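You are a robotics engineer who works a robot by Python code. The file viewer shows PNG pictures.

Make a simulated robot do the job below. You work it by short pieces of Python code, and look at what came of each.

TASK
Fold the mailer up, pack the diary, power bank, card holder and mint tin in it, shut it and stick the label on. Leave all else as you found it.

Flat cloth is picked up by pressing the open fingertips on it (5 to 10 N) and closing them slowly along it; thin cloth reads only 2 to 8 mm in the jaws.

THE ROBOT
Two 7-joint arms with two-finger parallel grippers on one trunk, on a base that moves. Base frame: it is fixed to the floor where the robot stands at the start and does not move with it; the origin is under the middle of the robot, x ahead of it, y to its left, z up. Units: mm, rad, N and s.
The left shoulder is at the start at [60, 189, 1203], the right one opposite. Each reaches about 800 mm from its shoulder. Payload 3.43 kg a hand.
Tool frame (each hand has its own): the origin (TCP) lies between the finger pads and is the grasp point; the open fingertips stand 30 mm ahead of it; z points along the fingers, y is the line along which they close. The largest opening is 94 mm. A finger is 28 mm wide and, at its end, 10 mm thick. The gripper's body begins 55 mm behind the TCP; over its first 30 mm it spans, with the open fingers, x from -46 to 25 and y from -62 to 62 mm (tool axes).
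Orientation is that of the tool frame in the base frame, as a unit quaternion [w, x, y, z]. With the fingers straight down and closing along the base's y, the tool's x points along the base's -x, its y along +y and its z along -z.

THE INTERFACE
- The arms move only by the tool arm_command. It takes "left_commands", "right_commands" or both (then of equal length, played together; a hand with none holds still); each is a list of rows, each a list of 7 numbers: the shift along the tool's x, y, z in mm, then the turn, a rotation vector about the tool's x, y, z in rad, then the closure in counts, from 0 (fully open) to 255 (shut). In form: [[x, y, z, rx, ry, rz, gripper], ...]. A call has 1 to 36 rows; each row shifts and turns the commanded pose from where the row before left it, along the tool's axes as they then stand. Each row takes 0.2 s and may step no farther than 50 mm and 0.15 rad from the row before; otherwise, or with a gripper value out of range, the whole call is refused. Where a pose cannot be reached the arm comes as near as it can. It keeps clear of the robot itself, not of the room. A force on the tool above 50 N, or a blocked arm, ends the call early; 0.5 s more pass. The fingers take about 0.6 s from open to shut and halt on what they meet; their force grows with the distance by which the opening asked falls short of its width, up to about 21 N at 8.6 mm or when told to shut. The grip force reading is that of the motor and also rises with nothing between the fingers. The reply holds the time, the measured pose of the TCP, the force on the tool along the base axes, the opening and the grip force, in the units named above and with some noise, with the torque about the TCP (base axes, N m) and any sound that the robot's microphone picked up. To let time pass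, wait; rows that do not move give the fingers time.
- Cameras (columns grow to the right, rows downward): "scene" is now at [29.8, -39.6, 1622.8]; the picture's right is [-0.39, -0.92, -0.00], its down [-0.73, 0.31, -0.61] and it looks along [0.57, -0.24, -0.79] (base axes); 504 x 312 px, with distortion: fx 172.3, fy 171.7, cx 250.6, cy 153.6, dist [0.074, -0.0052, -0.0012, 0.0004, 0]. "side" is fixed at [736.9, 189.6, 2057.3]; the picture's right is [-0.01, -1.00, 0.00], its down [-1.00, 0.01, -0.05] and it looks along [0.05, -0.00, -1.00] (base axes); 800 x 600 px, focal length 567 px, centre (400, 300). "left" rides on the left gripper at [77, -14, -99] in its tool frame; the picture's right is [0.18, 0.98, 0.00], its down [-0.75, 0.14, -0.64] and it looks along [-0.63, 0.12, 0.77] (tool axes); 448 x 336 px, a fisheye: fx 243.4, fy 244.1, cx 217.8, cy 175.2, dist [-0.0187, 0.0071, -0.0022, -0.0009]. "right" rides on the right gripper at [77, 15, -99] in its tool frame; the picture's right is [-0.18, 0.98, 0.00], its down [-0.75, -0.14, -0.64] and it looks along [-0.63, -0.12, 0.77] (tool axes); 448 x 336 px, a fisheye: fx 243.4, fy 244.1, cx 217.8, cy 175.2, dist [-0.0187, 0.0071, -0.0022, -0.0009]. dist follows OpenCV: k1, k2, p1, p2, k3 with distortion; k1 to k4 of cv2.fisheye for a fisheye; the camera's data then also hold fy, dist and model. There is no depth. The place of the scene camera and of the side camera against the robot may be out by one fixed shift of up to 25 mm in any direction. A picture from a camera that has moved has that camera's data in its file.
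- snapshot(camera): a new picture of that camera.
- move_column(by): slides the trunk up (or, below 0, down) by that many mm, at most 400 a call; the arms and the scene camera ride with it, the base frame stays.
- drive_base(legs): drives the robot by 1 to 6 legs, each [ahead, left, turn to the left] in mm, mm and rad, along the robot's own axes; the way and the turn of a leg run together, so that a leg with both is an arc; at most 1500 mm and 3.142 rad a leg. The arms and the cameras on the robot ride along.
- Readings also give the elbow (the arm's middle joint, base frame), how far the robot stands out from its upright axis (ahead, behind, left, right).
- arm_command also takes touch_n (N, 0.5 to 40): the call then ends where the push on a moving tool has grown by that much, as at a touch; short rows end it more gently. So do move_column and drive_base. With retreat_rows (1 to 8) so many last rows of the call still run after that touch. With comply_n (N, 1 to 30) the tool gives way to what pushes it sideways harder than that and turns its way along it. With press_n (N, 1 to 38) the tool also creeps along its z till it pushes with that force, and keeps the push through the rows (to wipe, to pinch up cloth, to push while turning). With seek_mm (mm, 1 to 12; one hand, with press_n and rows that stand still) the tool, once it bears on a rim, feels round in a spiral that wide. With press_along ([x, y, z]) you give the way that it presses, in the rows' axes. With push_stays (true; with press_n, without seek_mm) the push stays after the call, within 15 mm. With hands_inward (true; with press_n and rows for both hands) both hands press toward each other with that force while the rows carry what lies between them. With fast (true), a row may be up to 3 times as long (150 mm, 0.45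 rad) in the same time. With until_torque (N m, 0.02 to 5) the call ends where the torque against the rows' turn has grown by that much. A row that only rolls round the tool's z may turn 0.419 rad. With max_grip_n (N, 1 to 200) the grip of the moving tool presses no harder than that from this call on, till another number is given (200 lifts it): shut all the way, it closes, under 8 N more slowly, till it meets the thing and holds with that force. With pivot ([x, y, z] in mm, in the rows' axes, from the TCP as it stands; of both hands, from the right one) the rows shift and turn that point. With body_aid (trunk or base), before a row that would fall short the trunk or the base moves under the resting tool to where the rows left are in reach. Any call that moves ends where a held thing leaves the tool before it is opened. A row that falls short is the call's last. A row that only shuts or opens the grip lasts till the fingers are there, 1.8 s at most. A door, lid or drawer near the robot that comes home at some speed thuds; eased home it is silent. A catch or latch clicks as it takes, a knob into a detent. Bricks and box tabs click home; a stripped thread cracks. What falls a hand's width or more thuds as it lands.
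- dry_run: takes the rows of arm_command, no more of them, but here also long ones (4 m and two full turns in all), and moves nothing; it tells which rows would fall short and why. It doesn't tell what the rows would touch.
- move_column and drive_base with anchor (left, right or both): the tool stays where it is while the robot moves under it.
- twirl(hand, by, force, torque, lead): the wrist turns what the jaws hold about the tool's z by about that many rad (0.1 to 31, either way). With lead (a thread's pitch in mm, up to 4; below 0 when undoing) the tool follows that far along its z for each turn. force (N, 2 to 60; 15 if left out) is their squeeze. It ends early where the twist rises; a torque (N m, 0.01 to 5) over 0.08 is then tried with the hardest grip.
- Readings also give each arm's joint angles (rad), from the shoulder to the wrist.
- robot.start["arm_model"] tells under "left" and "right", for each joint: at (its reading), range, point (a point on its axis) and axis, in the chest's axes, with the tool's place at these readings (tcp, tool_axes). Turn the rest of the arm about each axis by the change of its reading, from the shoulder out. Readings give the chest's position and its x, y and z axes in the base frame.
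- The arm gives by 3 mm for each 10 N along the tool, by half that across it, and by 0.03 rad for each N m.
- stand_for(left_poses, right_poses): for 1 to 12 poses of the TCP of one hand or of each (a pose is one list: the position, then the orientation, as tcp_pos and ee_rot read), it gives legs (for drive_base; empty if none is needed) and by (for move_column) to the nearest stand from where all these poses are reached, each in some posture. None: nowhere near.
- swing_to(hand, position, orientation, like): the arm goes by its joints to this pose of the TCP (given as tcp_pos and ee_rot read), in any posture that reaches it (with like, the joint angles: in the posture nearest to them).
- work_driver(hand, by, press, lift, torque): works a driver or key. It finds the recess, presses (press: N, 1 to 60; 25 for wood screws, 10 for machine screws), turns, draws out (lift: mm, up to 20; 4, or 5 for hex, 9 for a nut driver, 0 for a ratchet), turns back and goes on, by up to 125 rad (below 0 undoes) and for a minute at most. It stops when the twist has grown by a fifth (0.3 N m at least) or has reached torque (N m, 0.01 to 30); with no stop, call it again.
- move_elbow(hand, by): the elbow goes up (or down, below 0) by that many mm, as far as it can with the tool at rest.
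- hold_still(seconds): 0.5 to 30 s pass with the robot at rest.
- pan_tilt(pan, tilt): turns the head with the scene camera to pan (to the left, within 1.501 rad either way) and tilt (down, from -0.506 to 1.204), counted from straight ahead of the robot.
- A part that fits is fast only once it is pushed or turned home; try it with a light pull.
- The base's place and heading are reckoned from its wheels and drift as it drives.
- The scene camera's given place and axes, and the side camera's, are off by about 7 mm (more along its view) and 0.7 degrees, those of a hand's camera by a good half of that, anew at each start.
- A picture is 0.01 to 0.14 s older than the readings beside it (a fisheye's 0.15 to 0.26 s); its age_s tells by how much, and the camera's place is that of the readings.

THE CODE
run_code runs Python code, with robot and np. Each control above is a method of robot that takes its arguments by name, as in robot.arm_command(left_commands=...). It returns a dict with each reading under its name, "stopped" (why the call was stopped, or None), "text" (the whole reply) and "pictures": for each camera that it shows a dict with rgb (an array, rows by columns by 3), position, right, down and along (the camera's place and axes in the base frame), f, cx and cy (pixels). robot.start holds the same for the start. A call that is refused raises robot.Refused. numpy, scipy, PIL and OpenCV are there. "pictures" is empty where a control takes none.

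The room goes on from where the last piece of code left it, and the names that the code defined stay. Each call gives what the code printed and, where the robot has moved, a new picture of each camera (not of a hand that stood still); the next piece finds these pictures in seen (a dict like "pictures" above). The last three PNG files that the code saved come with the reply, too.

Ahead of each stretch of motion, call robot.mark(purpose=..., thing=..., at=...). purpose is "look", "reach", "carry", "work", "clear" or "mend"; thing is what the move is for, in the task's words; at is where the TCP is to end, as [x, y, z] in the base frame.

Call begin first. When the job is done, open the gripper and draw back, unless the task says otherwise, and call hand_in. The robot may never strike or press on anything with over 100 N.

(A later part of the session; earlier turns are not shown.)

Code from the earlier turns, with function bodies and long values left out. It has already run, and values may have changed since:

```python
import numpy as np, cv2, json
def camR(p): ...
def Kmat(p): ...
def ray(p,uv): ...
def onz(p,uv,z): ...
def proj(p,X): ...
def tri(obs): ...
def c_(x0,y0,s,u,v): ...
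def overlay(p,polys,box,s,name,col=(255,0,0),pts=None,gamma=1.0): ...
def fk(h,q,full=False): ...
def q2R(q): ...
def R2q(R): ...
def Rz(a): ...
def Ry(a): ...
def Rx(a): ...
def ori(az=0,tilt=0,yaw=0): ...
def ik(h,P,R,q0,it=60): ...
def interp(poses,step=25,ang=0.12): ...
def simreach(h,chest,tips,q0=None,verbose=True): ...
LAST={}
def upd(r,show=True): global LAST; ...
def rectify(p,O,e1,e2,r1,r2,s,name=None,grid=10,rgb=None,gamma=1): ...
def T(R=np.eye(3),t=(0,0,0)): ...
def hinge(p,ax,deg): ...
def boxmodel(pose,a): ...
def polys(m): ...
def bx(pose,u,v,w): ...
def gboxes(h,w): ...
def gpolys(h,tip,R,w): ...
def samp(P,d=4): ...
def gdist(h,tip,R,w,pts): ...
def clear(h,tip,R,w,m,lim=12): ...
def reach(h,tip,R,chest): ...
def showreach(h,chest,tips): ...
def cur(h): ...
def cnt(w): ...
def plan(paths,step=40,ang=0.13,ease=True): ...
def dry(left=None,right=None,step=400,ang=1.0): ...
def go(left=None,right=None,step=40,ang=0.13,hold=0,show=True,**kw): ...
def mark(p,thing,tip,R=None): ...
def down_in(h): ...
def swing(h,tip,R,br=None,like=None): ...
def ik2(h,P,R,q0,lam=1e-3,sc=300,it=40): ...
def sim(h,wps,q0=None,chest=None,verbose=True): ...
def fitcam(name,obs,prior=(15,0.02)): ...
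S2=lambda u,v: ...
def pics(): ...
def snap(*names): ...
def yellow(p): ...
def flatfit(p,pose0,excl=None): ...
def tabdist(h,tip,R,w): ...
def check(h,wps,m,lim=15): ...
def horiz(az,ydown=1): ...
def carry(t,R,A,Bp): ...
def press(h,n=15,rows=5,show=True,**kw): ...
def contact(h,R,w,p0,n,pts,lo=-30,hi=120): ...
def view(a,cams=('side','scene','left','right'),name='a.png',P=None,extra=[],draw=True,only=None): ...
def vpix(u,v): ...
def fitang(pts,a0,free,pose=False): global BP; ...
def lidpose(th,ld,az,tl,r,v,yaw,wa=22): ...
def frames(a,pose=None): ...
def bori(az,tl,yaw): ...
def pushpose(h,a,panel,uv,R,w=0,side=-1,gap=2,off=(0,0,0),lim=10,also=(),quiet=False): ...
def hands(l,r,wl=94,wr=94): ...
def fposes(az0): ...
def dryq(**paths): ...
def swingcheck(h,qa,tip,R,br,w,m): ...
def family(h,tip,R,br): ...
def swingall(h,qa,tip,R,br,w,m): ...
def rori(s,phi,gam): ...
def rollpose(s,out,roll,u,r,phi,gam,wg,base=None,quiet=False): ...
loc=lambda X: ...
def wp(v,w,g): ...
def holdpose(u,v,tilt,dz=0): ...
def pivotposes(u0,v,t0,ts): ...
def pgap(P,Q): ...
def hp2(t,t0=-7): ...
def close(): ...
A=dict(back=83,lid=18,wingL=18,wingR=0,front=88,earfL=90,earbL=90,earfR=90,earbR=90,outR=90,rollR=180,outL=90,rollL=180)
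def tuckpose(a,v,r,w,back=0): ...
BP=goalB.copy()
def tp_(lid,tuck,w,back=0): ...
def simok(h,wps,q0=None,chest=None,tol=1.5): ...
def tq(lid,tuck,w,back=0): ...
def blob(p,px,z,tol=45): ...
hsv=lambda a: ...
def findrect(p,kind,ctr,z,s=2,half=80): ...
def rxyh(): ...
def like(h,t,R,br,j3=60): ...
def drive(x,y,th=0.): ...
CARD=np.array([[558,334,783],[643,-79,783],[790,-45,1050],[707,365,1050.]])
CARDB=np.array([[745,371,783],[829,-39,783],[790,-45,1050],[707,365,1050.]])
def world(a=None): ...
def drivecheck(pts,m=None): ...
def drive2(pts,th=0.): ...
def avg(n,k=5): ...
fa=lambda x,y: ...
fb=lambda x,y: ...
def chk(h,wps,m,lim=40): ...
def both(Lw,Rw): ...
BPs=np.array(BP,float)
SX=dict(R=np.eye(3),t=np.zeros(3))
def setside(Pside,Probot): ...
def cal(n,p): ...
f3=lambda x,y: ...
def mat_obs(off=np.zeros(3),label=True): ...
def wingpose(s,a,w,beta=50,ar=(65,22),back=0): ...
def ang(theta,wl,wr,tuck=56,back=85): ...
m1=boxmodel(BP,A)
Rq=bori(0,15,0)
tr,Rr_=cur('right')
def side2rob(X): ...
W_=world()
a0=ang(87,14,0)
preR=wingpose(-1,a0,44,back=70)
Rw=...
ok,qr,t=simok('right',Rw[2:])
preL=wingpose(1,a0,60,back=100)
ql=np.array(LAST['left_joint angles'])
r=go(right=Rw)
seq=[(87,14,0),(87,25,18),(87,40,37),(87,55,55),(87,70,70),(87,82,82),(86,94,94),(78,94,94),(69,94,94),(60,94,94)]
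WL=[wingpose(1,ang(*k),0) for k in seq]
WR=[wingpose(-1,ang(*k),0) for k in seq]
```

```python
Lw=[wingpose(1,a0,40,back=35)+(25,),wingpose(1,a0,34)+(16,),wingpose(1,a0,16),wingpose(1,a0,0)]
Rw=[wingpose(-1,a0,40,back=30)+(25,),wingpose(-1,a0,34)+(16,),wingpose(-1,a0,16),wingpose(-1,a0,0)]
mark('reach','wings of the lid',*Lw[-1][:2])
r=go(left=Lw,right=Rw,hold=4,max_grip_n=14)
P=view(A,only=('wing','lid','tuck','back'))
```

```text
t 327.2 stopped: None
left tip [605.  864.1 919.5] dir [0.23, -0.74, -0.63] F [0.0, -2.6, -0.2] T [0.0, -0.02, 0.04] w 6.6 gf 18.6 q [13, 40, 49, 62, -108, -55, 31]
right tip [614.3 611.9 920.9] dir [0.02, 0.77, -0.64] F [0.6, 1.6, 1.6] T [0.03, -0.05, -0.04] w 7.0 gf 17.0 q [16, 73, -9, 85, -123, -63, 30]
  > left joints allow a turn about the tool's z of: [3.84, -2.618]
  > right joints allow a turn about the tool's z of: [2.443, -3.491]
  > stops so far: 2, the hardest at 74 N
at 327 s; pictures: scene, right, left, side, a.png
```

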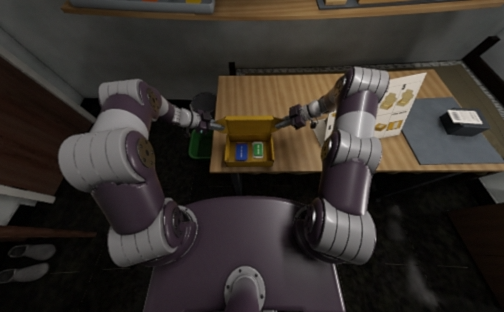

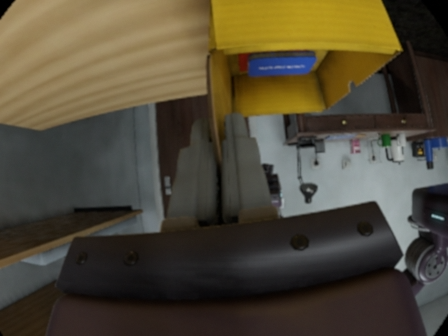

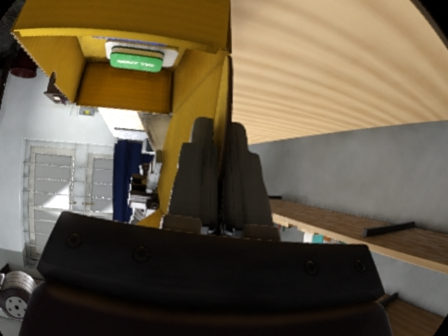

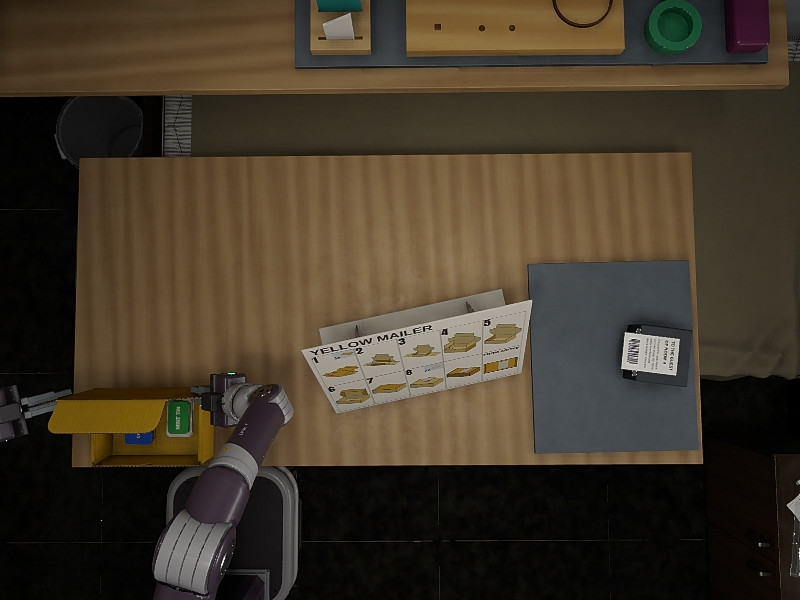

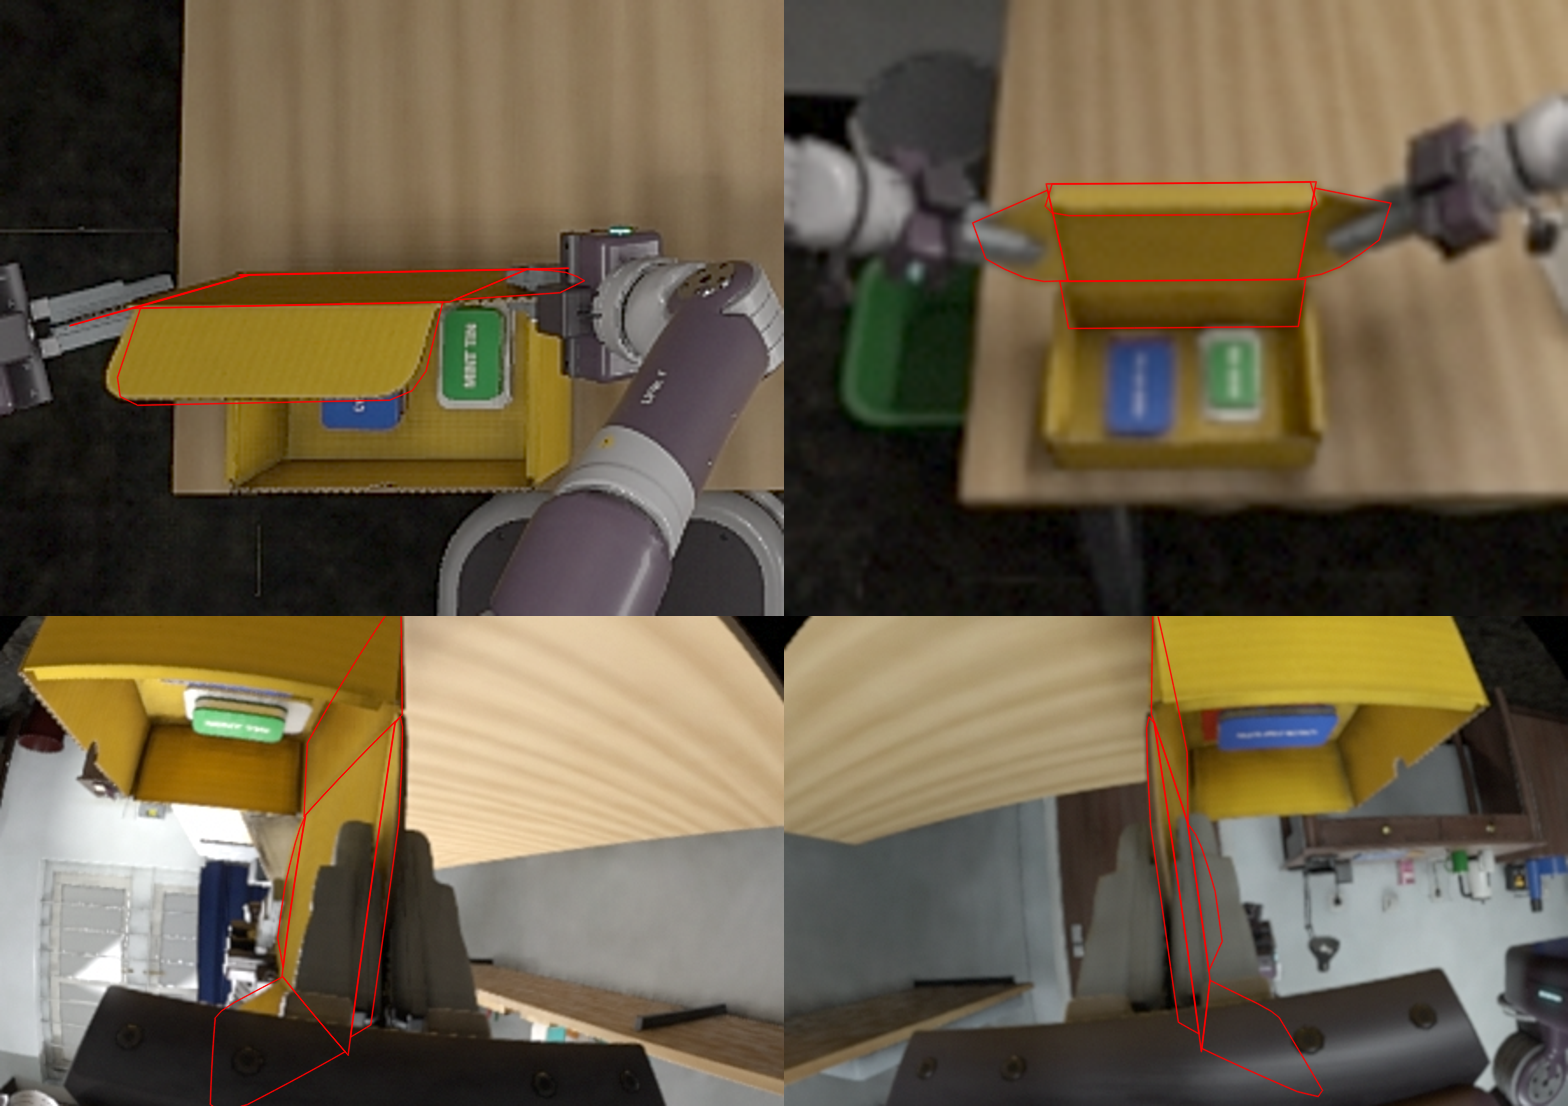

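```python
mark('work','wings of the lid, folded in',*WL[6][:2])
r=go(left=WL[1:7],right=WR[1:7],ang=0.1,hold=2,touch_n=22)
P=view(ang(86,94,94),only=('wing','lid','tuck','back','floor'))
```

```text
t 332.1 stopped: None
left tip [584.  843.9 917.3] dir [0.81, 0.06, -0.59] F [0.3, -1.4, -0.1] T [0.0, -0.11, -0.14] w 6.6 gf 18.0 q [-24, 12, 82, 75, 32, -44, -7]
right tip [586.  635.9 918.5] dir [0.81, -0.03, -0.59] F [0.6, 3.2, 2.9] T [0.03, -0.01, 0.2] w 7.1 gf 16.9 q [-18, 54, 14, 124, 19, -65, 5]
  > left joints allow a turn about the tool's z of: [2.967, -3.142]
  > right joints allow a turn about the tool's z of: [2.793, -2.967]
  > stops so far: 2, the hardest at 74 N
at 332 s; pictures: scene, right, left, side, a.png
```

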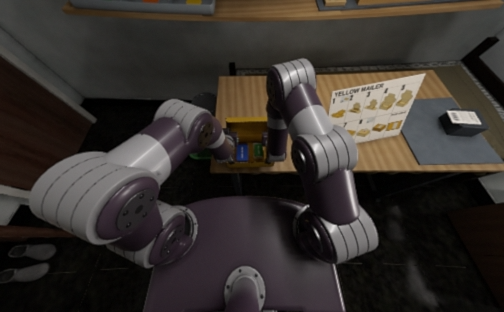

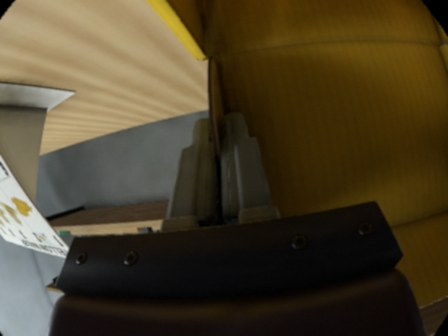

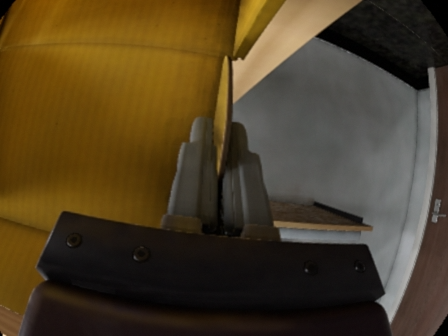

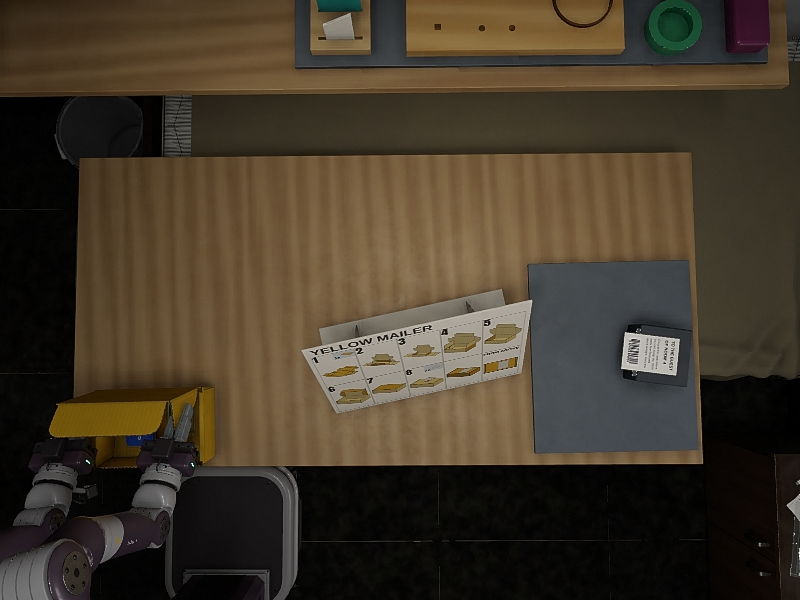

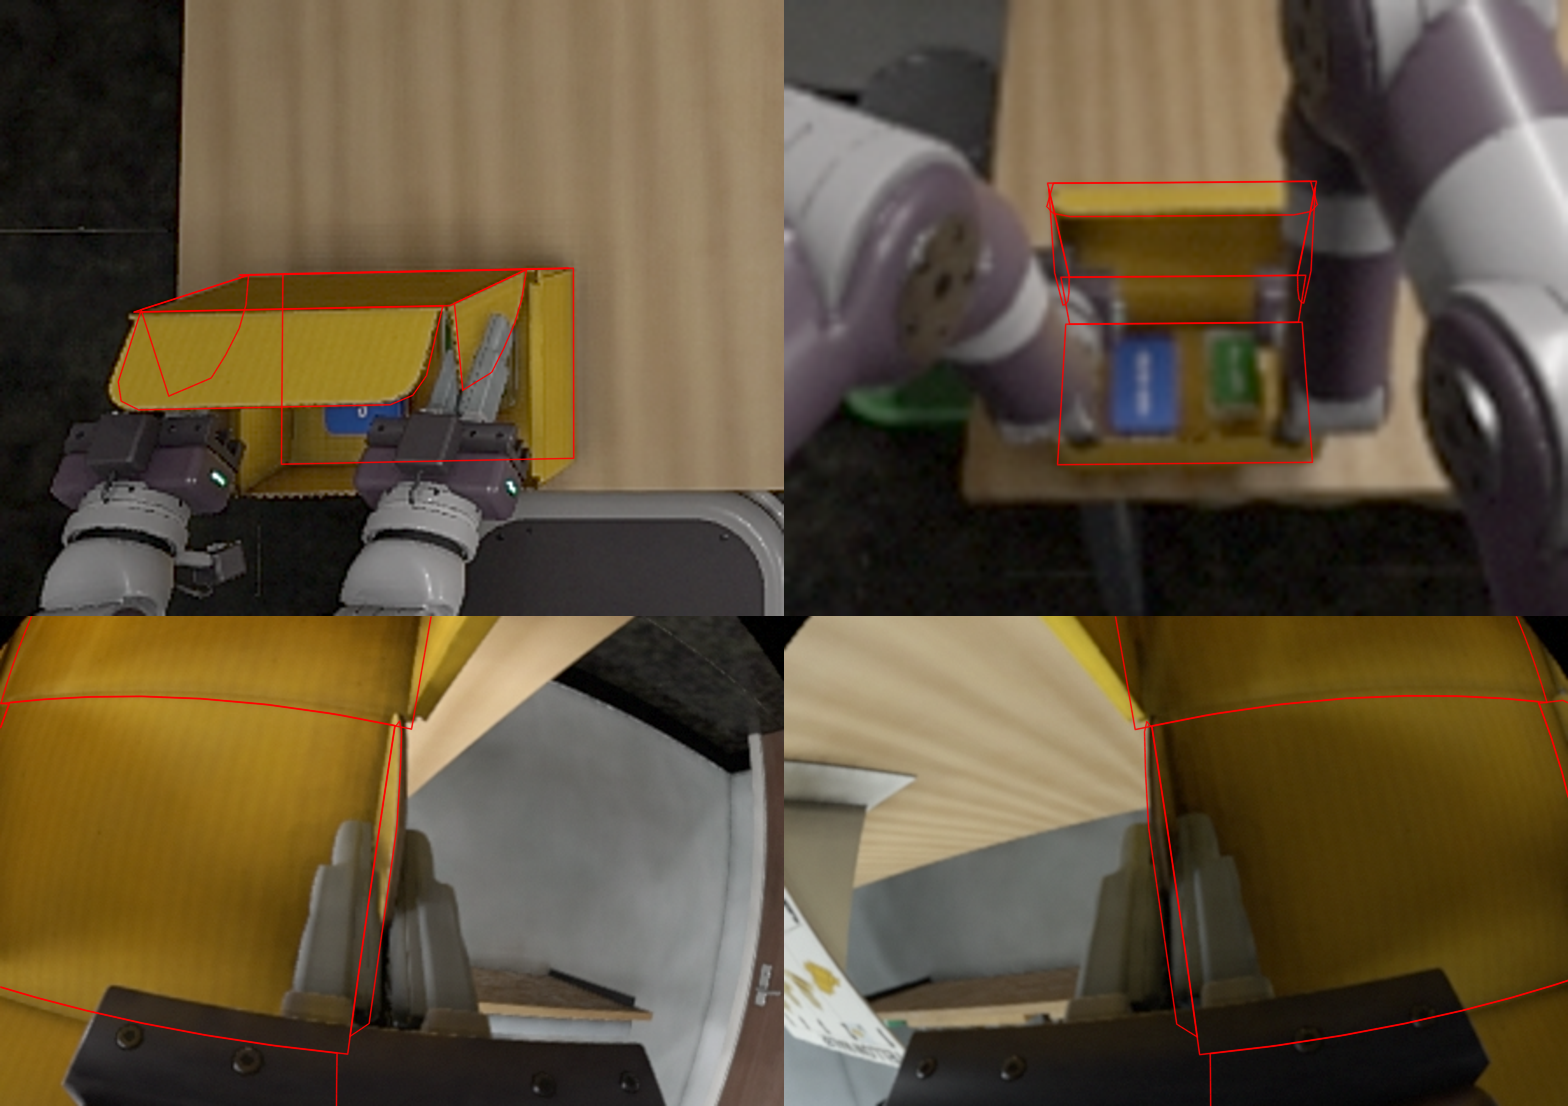

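```python
mark('work','lid of the mailer, lowered with the wings going in',*WL[9][:2])
r=go(left=WL[7:],right=WR[7:],ang=0.07,hold=2,touch_n=16)
P=view(ang(60,94,94),only=('wing','lid','tuck','back','floor','front'))
```

```text
t 334.5 stopped: None
left tip [560.7 842.  901.3] dir [0.98, 0.07, -0.17] F [1.9, 0.2, 1.0] T [0.17, -0.1, 0.04] w 6.6 gf 18.2 q [-31, 38, 83, 66, 34, -86, 6]
right tip [564.5 636.2 898.7] dir [0.98, -0.04, -0.18] F [-2.0, -1.0, 1.4] T [0.27, 0.02, 0.2] w 7.1 gf 16.7 q [-24, 72, 25, 111, 28, -105, 15]
  > left joints allow a turn about the tool's z of: [3.142, -2.967]
  > right joints allow a turn about the tool's z of: [2.793, -3.142]
  > stops so far: 2, the hardest at 74 N
at 335 s; pictures: scene, right, left, side, a.png
```

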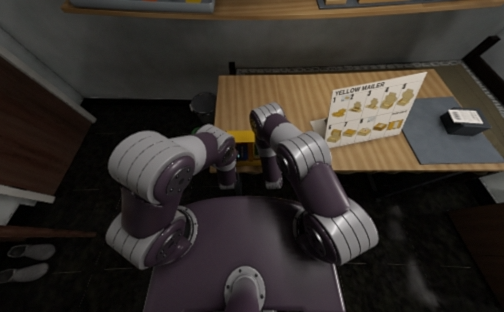

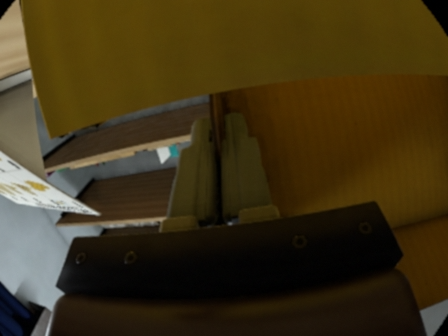

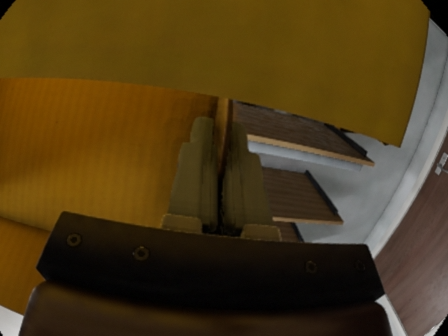

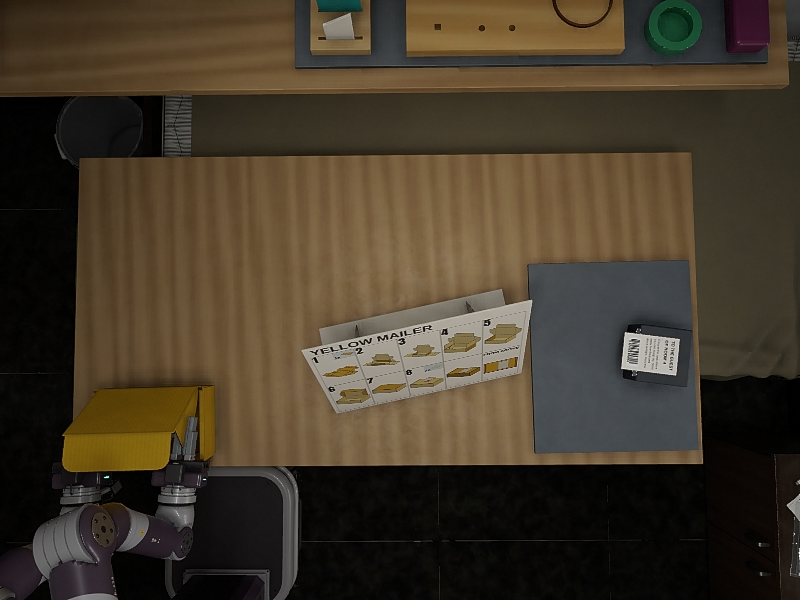

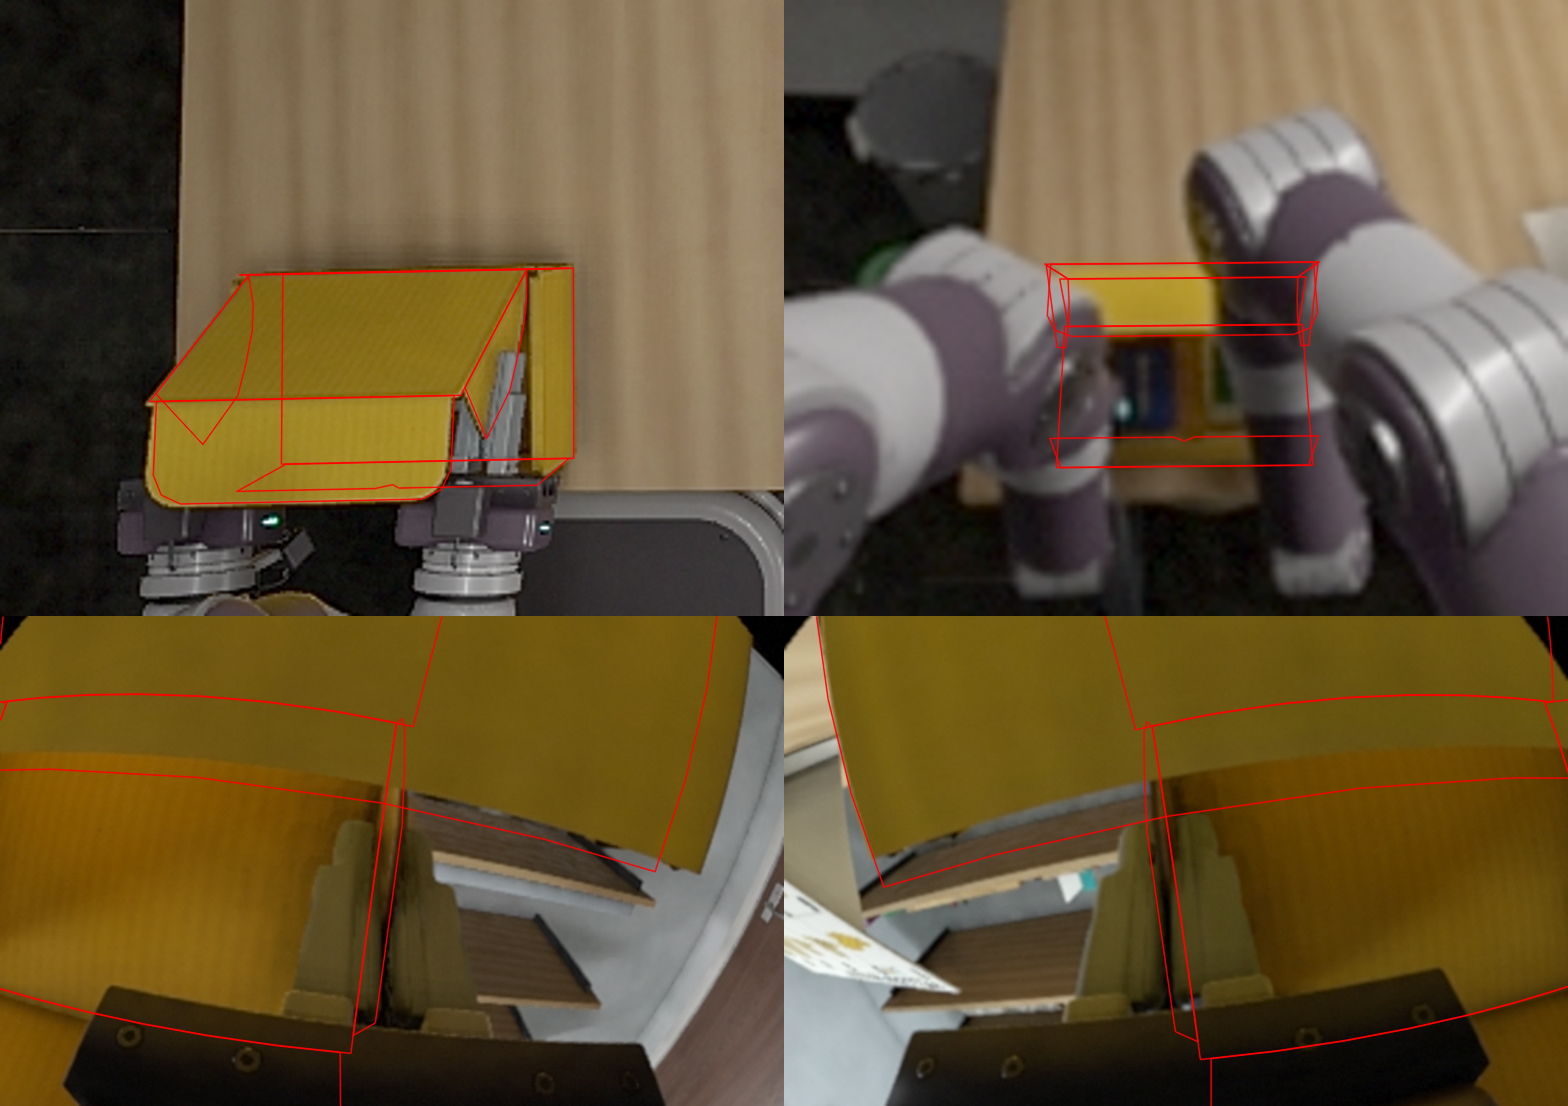

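```python
BP[0]+=1.5;setside(BPs+[1.5,0,0,0],BP)
a60=ang(60,88,88);m60=boxmodel(BP,a60);m60.pop('floor')
def tuckpush(theta,phi,p,az=15,r=56,v=-15,gap=0,back=85):
    a=ang(theta,88,88,phi,back);F,mm=frames(a);Q,t=F['tuck'];R=bori(az,p,az+90);n=Q[:,2]
    cs=[np.array([x,y,0.]) for x in(-13,13) for y in(-9,9)];c=max(cs,key=lambda c:(R@c)@n)
    low=max((-9,9),key=lambda y:(R[:,1]*y)@Q[:,0]);rr=r if c[1]==low else r-18
    return (Q@[289.9+rr,v,-2-gap]+t-R@c,R,0)
tr,Rr_=cur('right');tl,Rl=cur('left')
B1=tuckpush(60,56,40,22,gap=12);B2=tuckpush(60,62,40,22)
Rw=[(tr,Rr_,30),(tr-30*Rr_[:,2],Rr_,30,16),(tr-62*Rr_[:,2]+[0,-4,0],Rr_,30,18),(bx(BP,-42,-150,150),bori(14,66,32),20,22),(bx(BP,-50,-140,222),bori(24,48,80),8,28),(B1[0]+[-4,-45,18],bori(22,41,108),0,30),B1+(20,),B2+(5,)]
ok,qr,t=simok('right',Rw[1:]);print(t);c=chk('right',Rw[1:-1],m60,25);g=both([(tl,Rl,7)]*len(Rw),Rw)
PS=[(54,68,42,20),(48,74,45,18),(42,82,48,16),(37,92,52,15),(34,103,56,15),(27,104,58,15),(22,104,58,15)]
Bw=[tuckpush(*k) for k in PS]
for k,p in zip(PS,Bw): mm=boxmodel(BP,ang(k[0],88,88,k[1]));print(k,loc(p[0]),'tucktip',loc(mm['tuck'][4])[[0,2]],clear('right',*p,mm,15))
print(simok('right',Bw,qr)[2])
dryq(right=Rw+Bw[1::2]+Bw[-1:])
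```

```text
[535, 637, 904] [-29, 71, 28, 114, 32, -108, 19] miss 0 margin 7 minj6 106
   [504, 635, 910] [-34, 71, 31, 117, 38, -111, 25] miss 0 margin 4 minj6 109
   [495, 588, 933] [10, 53, 37, 128, -23, -101, -33] miss 0 margin 0 minj6 101
   [487, 597, 1005] [10, 25, 19, 146, -31, -56, -63] miss 0 margin 1 minj6 56
   [496, 668, 1021] [-13, 19, 14, 144, -10, -37, -85] miss 0 margin 1 minj6 37
   [500, 713, 1003] [-24, 23, 14, 139, 1, -36, -90] miss 0 margin 4 minj6 36
   [489, 737, 985] [-30, 27, 16, 137, 7, -40, -90] miss 0 margin 9 minj6 37

  right {'lid': (24, 'tip+', [550, 637, 901]), 'tuck': (13, 'tip+', [500, 713, 1003]), 'wingR': (1, 'fin-', [550, 637, 901])}
  hands 40
(54, 68, 42, 20) [-56.5  -0.5 182.2] tucktip [-68.5 171.5] ['tuck/tip+ 2']
(48, 74, 45, 18) [-64.4  -0.7 161.9] tucktip [-75.4 148.9] ['tuck/tip+ 2']
(42, 82, 48, 16) [-67.8  -0.8 139.9] tucktip [-77.1 124.6] ['tuck/tip+ 2']
(37, 92, 52, 15) [-65.9  -3.9 121. ] tucktip [-72.2 103.1] ['tuck/tip- 2']
(34, 103, 56, 15) [-61.8  -3.7 109.7] tucktip [-62.1  89.4] ['tuck/tip- 2']
(27, 104, 58, 15) [-65.5  -3.7  92.6] tucktip [-62.1  71.5] ['front/tip+ 13', 'tuck/tip- 2']
(22, 104, 58, 15) [-67.4  -3.7  80.5] tucktip [-61.5  59.1] ['front/tip+ 2', 'tuck/tip- 2']
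   [478, 737, 965] [-33, 30, 20, 137, 11, -49, -88] miss 0 margin 10 minj6 43
   [470, 736, 945] [-36, 35, 24, 135, 14, -59, -85] miss 0 margin 10 minj6 52
   [467, 736, 923] [-39, 41, 28, 132, 18, -67, -82] miss 0 margin 13 minj6 62
   [468, 733, 904] [-40, 47, 32, 127, 19, -76, -79] miss 0 margin 17 minj6 70
   [473, 733, 893] [-41, 51, 34, 123, 20, -82, -78] miss 0 margin 22 minj6 79
   [469, 733, 876] [-42, 56, 36, 119, 22, -86, -77] miss 0 margin 26 minj6 84
   [467, 733, 863] [-42, 58, 36, 117, 22, -87, -76] miss 0 margin 28 minj6 86

26 right hand would fall short: row 7, 8, 9, 10, 11, 12, 13, 14, 24, 25, 26 (row 7: the arm would meet the robot's body; short by 10.0 mm and 0.087 rad; another posture of the arm reaches the last pose; with body_aid the robot looks for a place from which the rows are in reach)
at 335 s; pictures: scene, side
```

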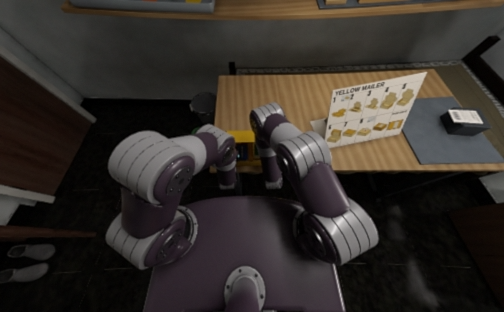

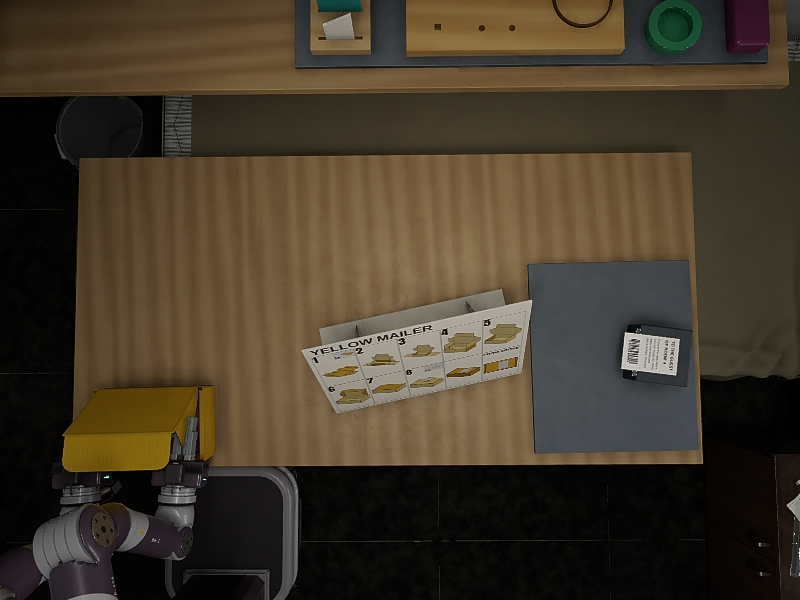

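```python
tp=lambda th,ph,p=28,az=24,**k:tuckpush(th,ph,p,az,v=-50,**k)
B1=tp(60,56,gap=12);B2=tp(60,62)
Rw=[(tr,Rr_,30),(tr-30*Rr_[:,2],Rr_,30,16),(tr-58*Rr_[:,2]+[0,-4,0],bori(5,78,5),30,18),(bx(BP,-28,-150,138),bori(38,70,45),20,22),(bx(BP,-35,-155,215),bori(52,44,95),8,28),(B1[0]+[0,-45,16],bori(34,30,114),0,30),B1+(20,),B2+(5,)]
ok,qr,t=simok('right',Rw[1:]);print(t);W_=world(a60);W_['card']=side2rob(CARD);W_['cardb']=side2rob(CARDB);W_.pop('floor')
c=chk('right',Rw[1:-1],W_,45);g=both([(tl,Rl,7)]*len(Rw),Rw)
PS=[(54,68,28,22),(48,74,29,20),(42,81,30,16),(37,90,31,13),(33,99,32,10),(27,100,32,10),(22,100,32,10)]
Bw=[tp(*k) for k in PS]
for k,p in zip(PS,Bw): mm=boxmodel(BP,ang(k[0],88,88,k[1]));print(k,loc(p[0]),'tucktip',loc(mm['tuck'][4])[[0,2]],clear('right',*p,mm,15))
print(simok('right',Bw,qr)[2])
dryq(right=Rw+Bw[1::2]+Bw[-1:])
```

```text
[535, 637, 904] [-29, 71, 28, 114, 32, -108, 19] miss 0 margin 7 minj6 106
   [507, 635, 909] [-21, 65, 41, 112, 17, -115, 11] miss 0 margin 0 minj6 110
   [509, 588, 921] [29, 52, 36, 112, -63, -79, -26] miss 0 margin 0 minj6 79
   [502, 583, 998] [22, 25, 22, 125, -84, -42, -30] miss 0 margin 22 minj6 42
   [502, 634, 1017] [-2, 9, 26, 127, -65, -18, -45] miss 0 margin 19 minj6 18
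   [502, 679, 1001] [-16, -1, 47, 112, -39, -7, -59] miss 0 margin 17 minj6 7
   [490, 703, 983] [-22, -10, 65, 101, -29, -3, -64] miss 0 margin 8 minj6 3

  right {'front': (33, 'cam', [550, 637, 901]), 'lid': (24, 'tip+', [550, 637, 901]), 'tuck': (14, 'tip+', [502, 679, 1001]), 'earfR': (39, 'body', [550, 637, 901]), 'earbR': (40, 'tip-', [550, 637, 901]), 'wingR': (-1, 'tip+', [508, 617, 913]), 'outR': (32, 'tip-', [550, 637, 901]), 'inR': (32, 'tip-', [550, 637, 901])}
  hands 71
(54, 68, 28, 22) [-55.8 -35.  180.4] tucktip [-68.5 171.5] ['tuck/tip+ 2']
(48, 74, 29, 20) [-63.4 -35.1 159.9] tucktip [-75.4 148.9] ['tuck/tip+ 2']
(42, 81, 30, 16) [-67.7 -39.7 140.8] tucktip [-77.9 125.5] ['tuck/tip- 2']
(37, 90, 31, 13) [-68.7 -39.1 124.2] tucktip [-74.1 104.5] ['tuck/tip- 2']
(33, 99, 32, 10) [-66.5 -38.5 111.2] tucktip [-66.7  88.6] ['tuck/tip- 2']
(27, 100, 32, 10) [-69.8 -38.5  96.3] tucktip [-66.6  72.8] ['tuck/tip- 1']
(22, 100, 32, 10) [-71.8 -38.5  83.9] tucktip [-66.1  59.9] ['front/tip+ 7', 'tuck/tip- 1']
   [479, 702, 963] [-23, -18, 78, 94, 2, -2, -92] miss 0 margin 0 minj6 1
   [471, 702, 943] [-25, -13, 78, 96, 11, -9, -98] miss 0 margin 2 minj6 5
   [467, 697, 924] [-26, -10, 79, 96, 18, -15, -99] miss 0 margin 6 minj6 12
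   [466, 698, 907] [-28, -6, 81, 94, 22, -20, -98] miss 0 margin 10 minj6 18
   [468, 699, 894] [-30, -3, 82, 91, 26, -23, -98] miss 0 margin 13 minj6 21
   [465, 699, 879] [-30, 0, 84, 88, 25, -25, -96] miss 0 margin 11 minj6 24
   [463, 699, 867] [-31, 2, 86, 86, 24, -26, -95] miss 0 margin 9 minj6 25

27 every row is in reach
at 335 s; pictures: scene, side
```

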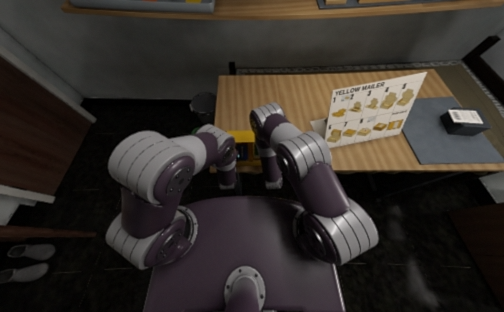

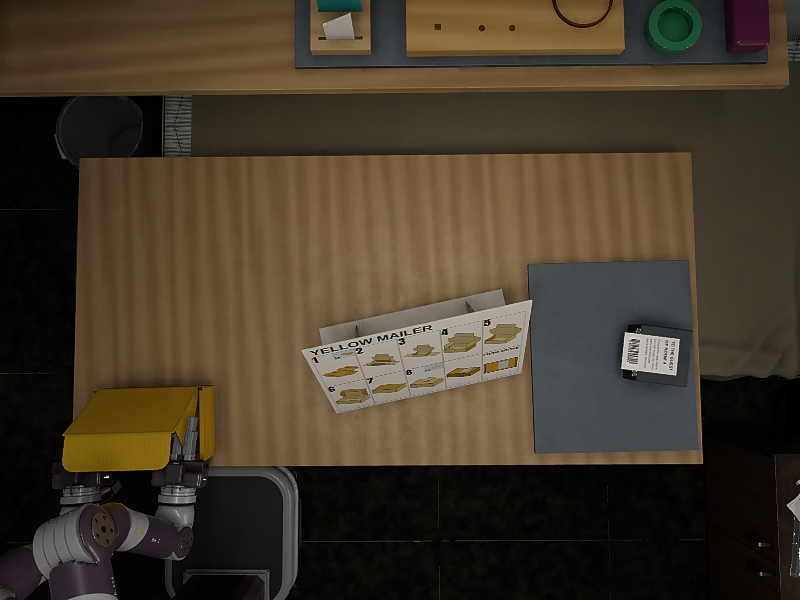

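```python
tp=lambda th,ph,p=37,az=28,**k:tuckpush(th,ph,p,az,v=-50,**k)
B1=tp(60,56,gap=12);B2=tp(60,62)
Rw=[(tr,Rr_,28),(tr-30*Rr_[:,2],Rr_,28,16),(tr-66*Rr_[:,2]+[0,-4,0],bori(8,75,8),24,18),(bx(BP,-40,-145,142),bori(40,66,48),14,22),(bx(BP,-38,-150,217),bori(52,46,97),6,28),(B1[0]+[0,-45,16],bori(38,38,118),0,30),B1+(20,),B2+(5,)]
ok,qr,t=simok('right',Rw[1:]);print(t)
c=chk('right',Rw[1:-1],W_,30);g=both([(tl,Rl,7)]*len(Rw),Rw)
PS=[(54,68,36,25),(48,74,35,22),(42,81,35,18),(37,90,35,14),(33,99,35,10),(27,100,35,10),(22,100,35,10)]
Bw=[tp(*k) for k in PS]
print(simok('right',Bw,qr)[2])
dryq(right=Rw+Bw[1::2]+Bw[-1:])
```

```text
[535, 637, 904] [-29, 71, 28, 114, 32, -108, 19] miss 0 margin 7 minj6 106
   [500, 635, 910] [-18, 64, 40, 117, 9, -115, 6] miss 0 margin 0 minj6 110
   [497, 593, 925] [29, 53, 30, 120, -63, -75, -29] miss 0 margin 0 minj6 75
   [499, 588, 1000] [22, 28, 17, 129, -81, -45, -36] miss 0 margin 18 minj6 45
   [502, 635, 1018] [3, 13, 24, 132, -55, -30, -64] miss 0 margin 15 minj6 30
   [502, 680, 1002] [-13, 9, 34, 126, -22, -27, -83] miss 0 margin 16 minj6 27
   [488, 702, 984] [-19, 10, 38, 125, -12, -30, -88] miss 0 margin 21 minj6 28

  right {'lid': (24, 'tip+', [550, 637, 901]), 'tuck': (13, 'tip+', [502, 680, 1002]), 'wingR': (0, 'fin-', [550, 637, 901])}
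  hands 72
   [478, 702, 964] [-22, 12, 41, 124, -5, -33, -89] miss 0 margin 22 minj6 31
   [470, 702, 944] [-24, 15, 43, 123, 1, -36, -90] miss 0 margin 23 minj6 34
   [467, 697, 923] [-26, 18, 46, 121, 6, -40, -89] miss 0 margin 25 minj6 37
   [466, 698, 907] [-29, 22, 47, 118, 12, -42, -87] miss 0 margin 28 minj6 41
   [469, 699, 894] [-31, 25, 48, 115, 17, -42, -86] miss 0 margin 30 minj6 42
   [465, 699, 879] [-31, 27, 49, 113, 16, -45, -85] miss 0 margin 33 minj6 44
   [463, 699, 867] [-31, 30, 50, 111, 16, -46, -84] miss 0 margin 35 minj6 45

27 every row is in reach
at 335 s; pictures: scene, side
```

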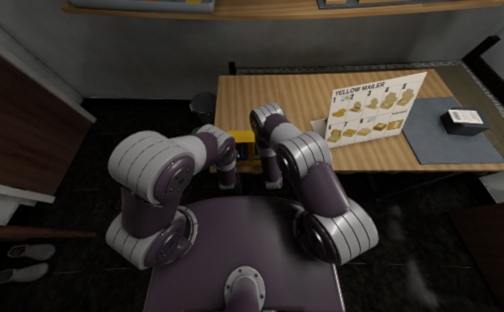

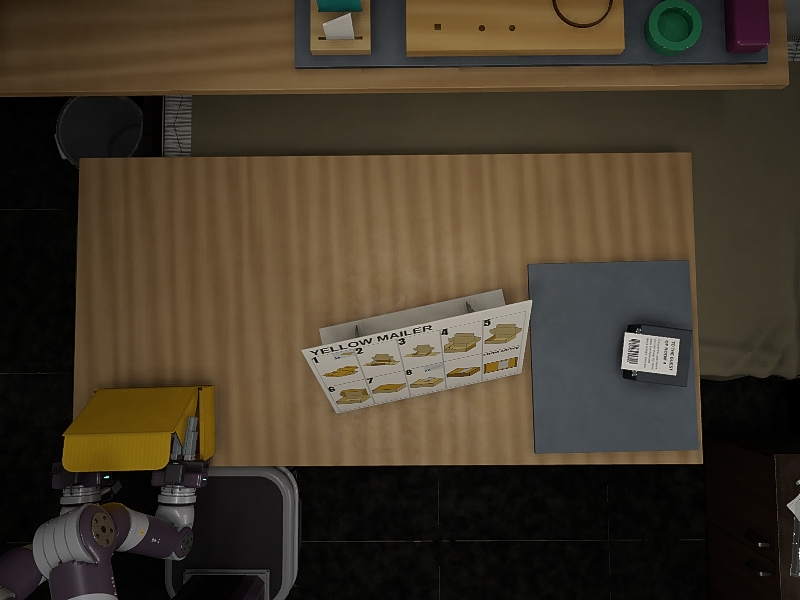

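```python
mark('reach','tuck flap of the mailer',B2[0],B2[1])
r=go(right=Rw,hold=2)
P=view(ang(60,94,88,62),only=('wing','lid','tuck','back','floor','front'))
```

```text
t 342.6 stopped: None
left tip [560.2 841.4 901.5] dir [0.98, 0.07, -0.18] F [0.2, -0.7, -0.2] T [0.19, 0.02, -0.01] w 6.6 gf 18.2 q [-31, 39, 83, 65, 34, -86, 6]
right tip [489.8 700.3 982.6] dir [0.53, 0.28, -0.8] F [0.1, 0.5, 1.5] T [0.03, -0.05, 0.01] w 0.0 gf 1.3 q [-19, -1, 55, 115, -11, -27, -87]
  > right joints allow a turn about the tool's z of: [4.538, -1.571]
  > stops so far: 2, the hardest at 74 N
at 343 s; pictures: scene, right, side, a.png
```

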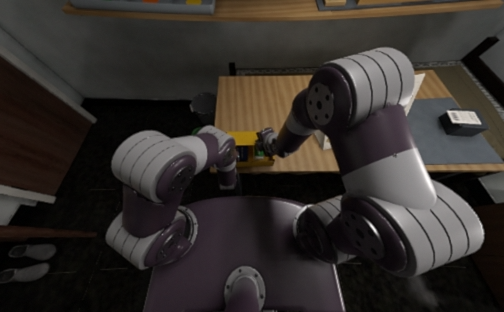

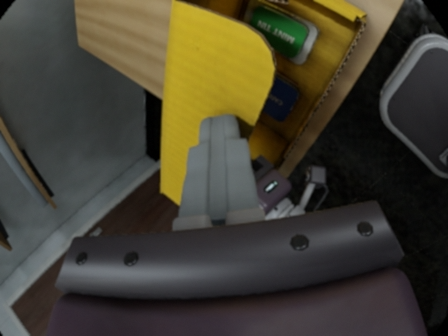

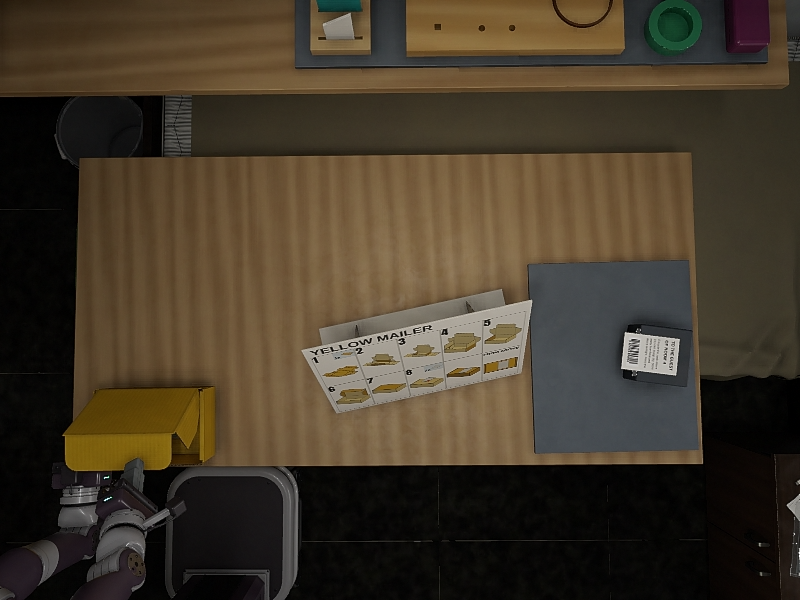

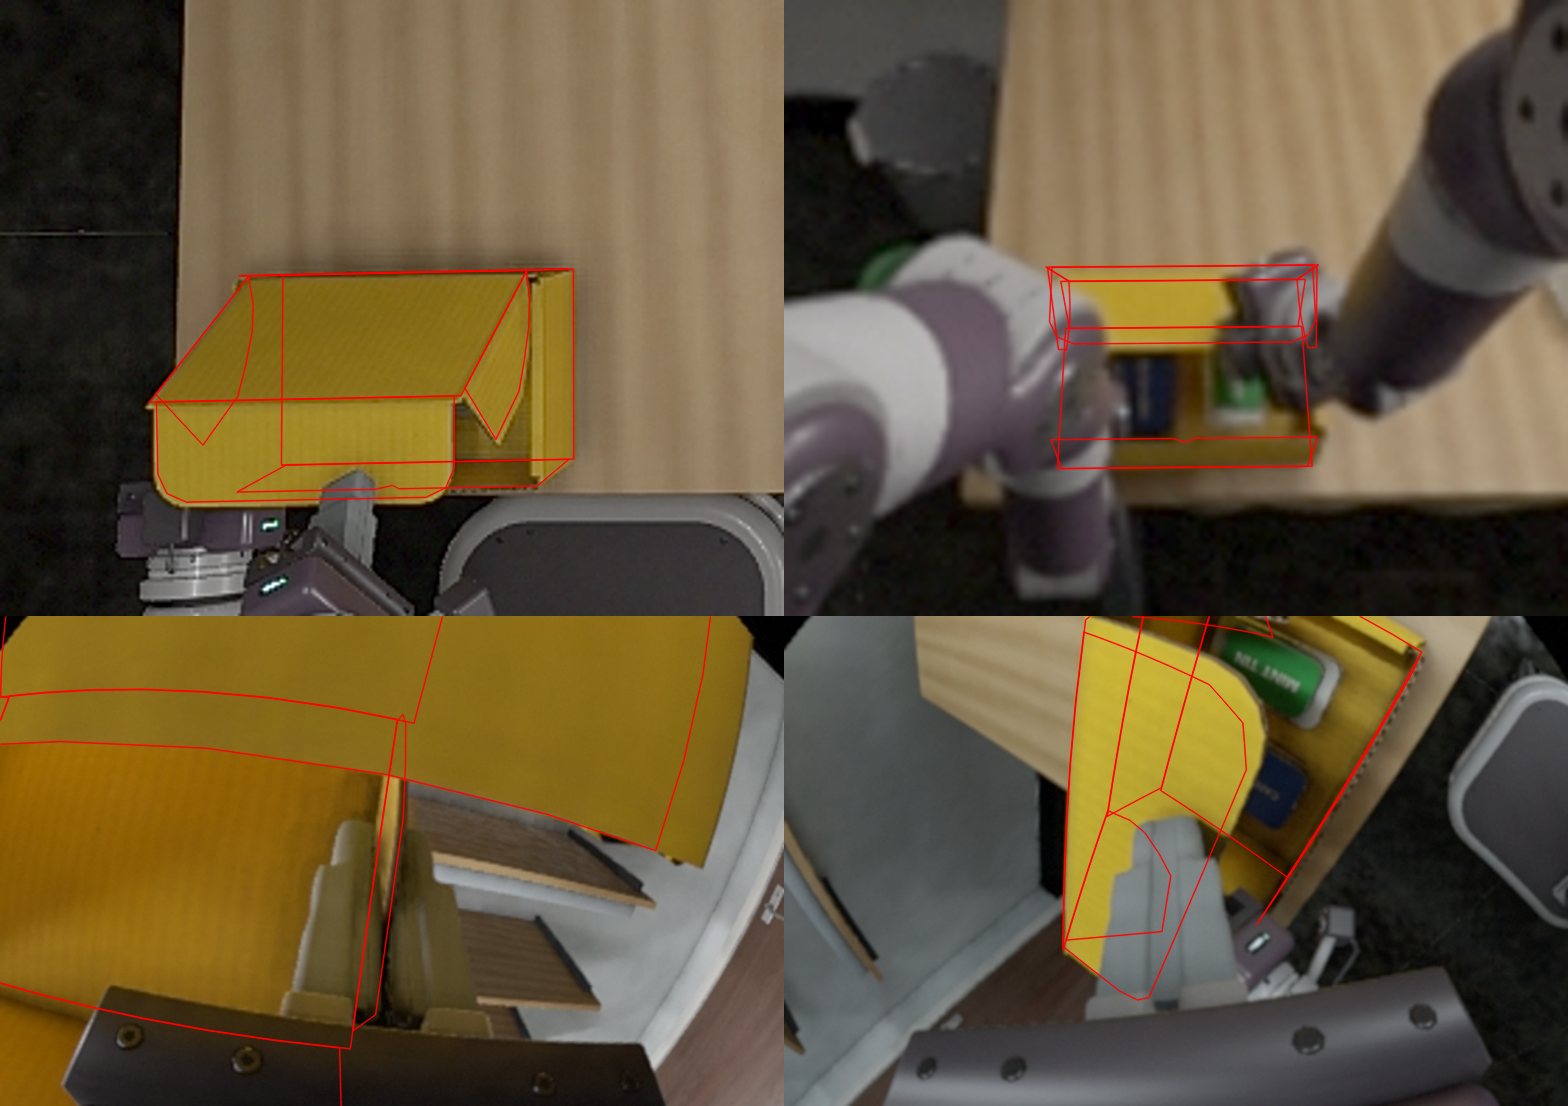

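```python
tl,Rl=cur('left');tr,Rr_=cur('right');Bh=(tr,Rr_,0)
Ra=bori(-90,36,-90);AP=(bx(BP,124,-42,42),Ra,50)
Lw=[(tl,Rl,28),(tl-30*Rl[:,2],Rl,28,16),(tl-66*Rl[:,2]+[0,4,0],bori(-8,75,-8),24,18),(bx(BP,-38,150,142),bori(-42,66,-42),24,24),(bx(BP,30,180,150),bori(-70,52,-70),36,35),(bx(BP,125,130,125),bori(-88,42,-88),48,35),(bx(BP,140,0,75),Ra,50,35),(bx(BP,134,-40,43),Ra,50,22),AP+(5,)]
Rw=[Bh,Bh,Bh,Bh,tp(54,68,36,25),tp(48,74,35,22),tp(48,74,35,22),tp(48,74,35,22),tp(48,74,35,22)]
ok,ql,t=simok('left',Lw[1:]);print(t)
m48=boxmodel(BP,ang(48,88,88,74));m48.pop('floor');m60=boxmodel(BP,ang(60,88,88,63));m60.pop('floor')
_,ps=plan({'left':Lw},15,.08);n=len(ps['left'])
print('early',chk('left',Lw[1:6],m60,30),'late',[clear('left',*p[:3],m48,30) for p in Lw[5:]]);both(Lw,Rw)
dryq(left=Lw,right=Rw)
```

```text
[531, 839, 907] [-35, 37, 86, 68, 39, -88, 9] miss 0 margin 9 minj6 86
   [495, 841, 913] [-27, 28, 91, 80, 20, -92, 6] miss 0 margin 4 minj6 89
   [494, 888, 925] [26, 22, 78, 87, -64, -69, -7] miss 0 margin 4 minj6 69
   [561, 919, 933] [24, 36, 49, 73, -109, -56, 27] miss 0 margin 19 minj6 56
   [657, 870, 908] [10, 63, 26, 47, -131, -62, 52] miss 0 margin 33 minj6 56
   [674, 740, 858] [-6, 75, 19, 38, -134, -54, 67] miss 0 margin 30 minj6 54
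   [669, 700, 826] [-10, 83, 16, 33, -133, -51, 70] miss 0 margin 31 minj6 51
   [659, 698, 825] [-11, 79, 19, 36, -131, -49, 67] miss 0 margin 32 minj6 49

  left {'lid': (24, 'tip-', [546, 840, 904]), 'tuck': (9, 'body', [546, 840, 904]), 'wingL': (1, 'fin+', [546, 840, 904])}
early 1 late [[], ['back/tip- 24', 'lid/tip- 24'], ['back/fin- 13', 'lid/fin- 13', 'earbL/cam 23', 'wingL/cam 23', 'outL/cam 27'], ['back/fin- 3', 'lid/fin- 3', 'earbL/cam 14', 'wingL/cam 13', 'outL/cam 19', 'inL/cam 21']]
  hands 73
23 every row is in reach
at 343 s; pictures: scene, side
```

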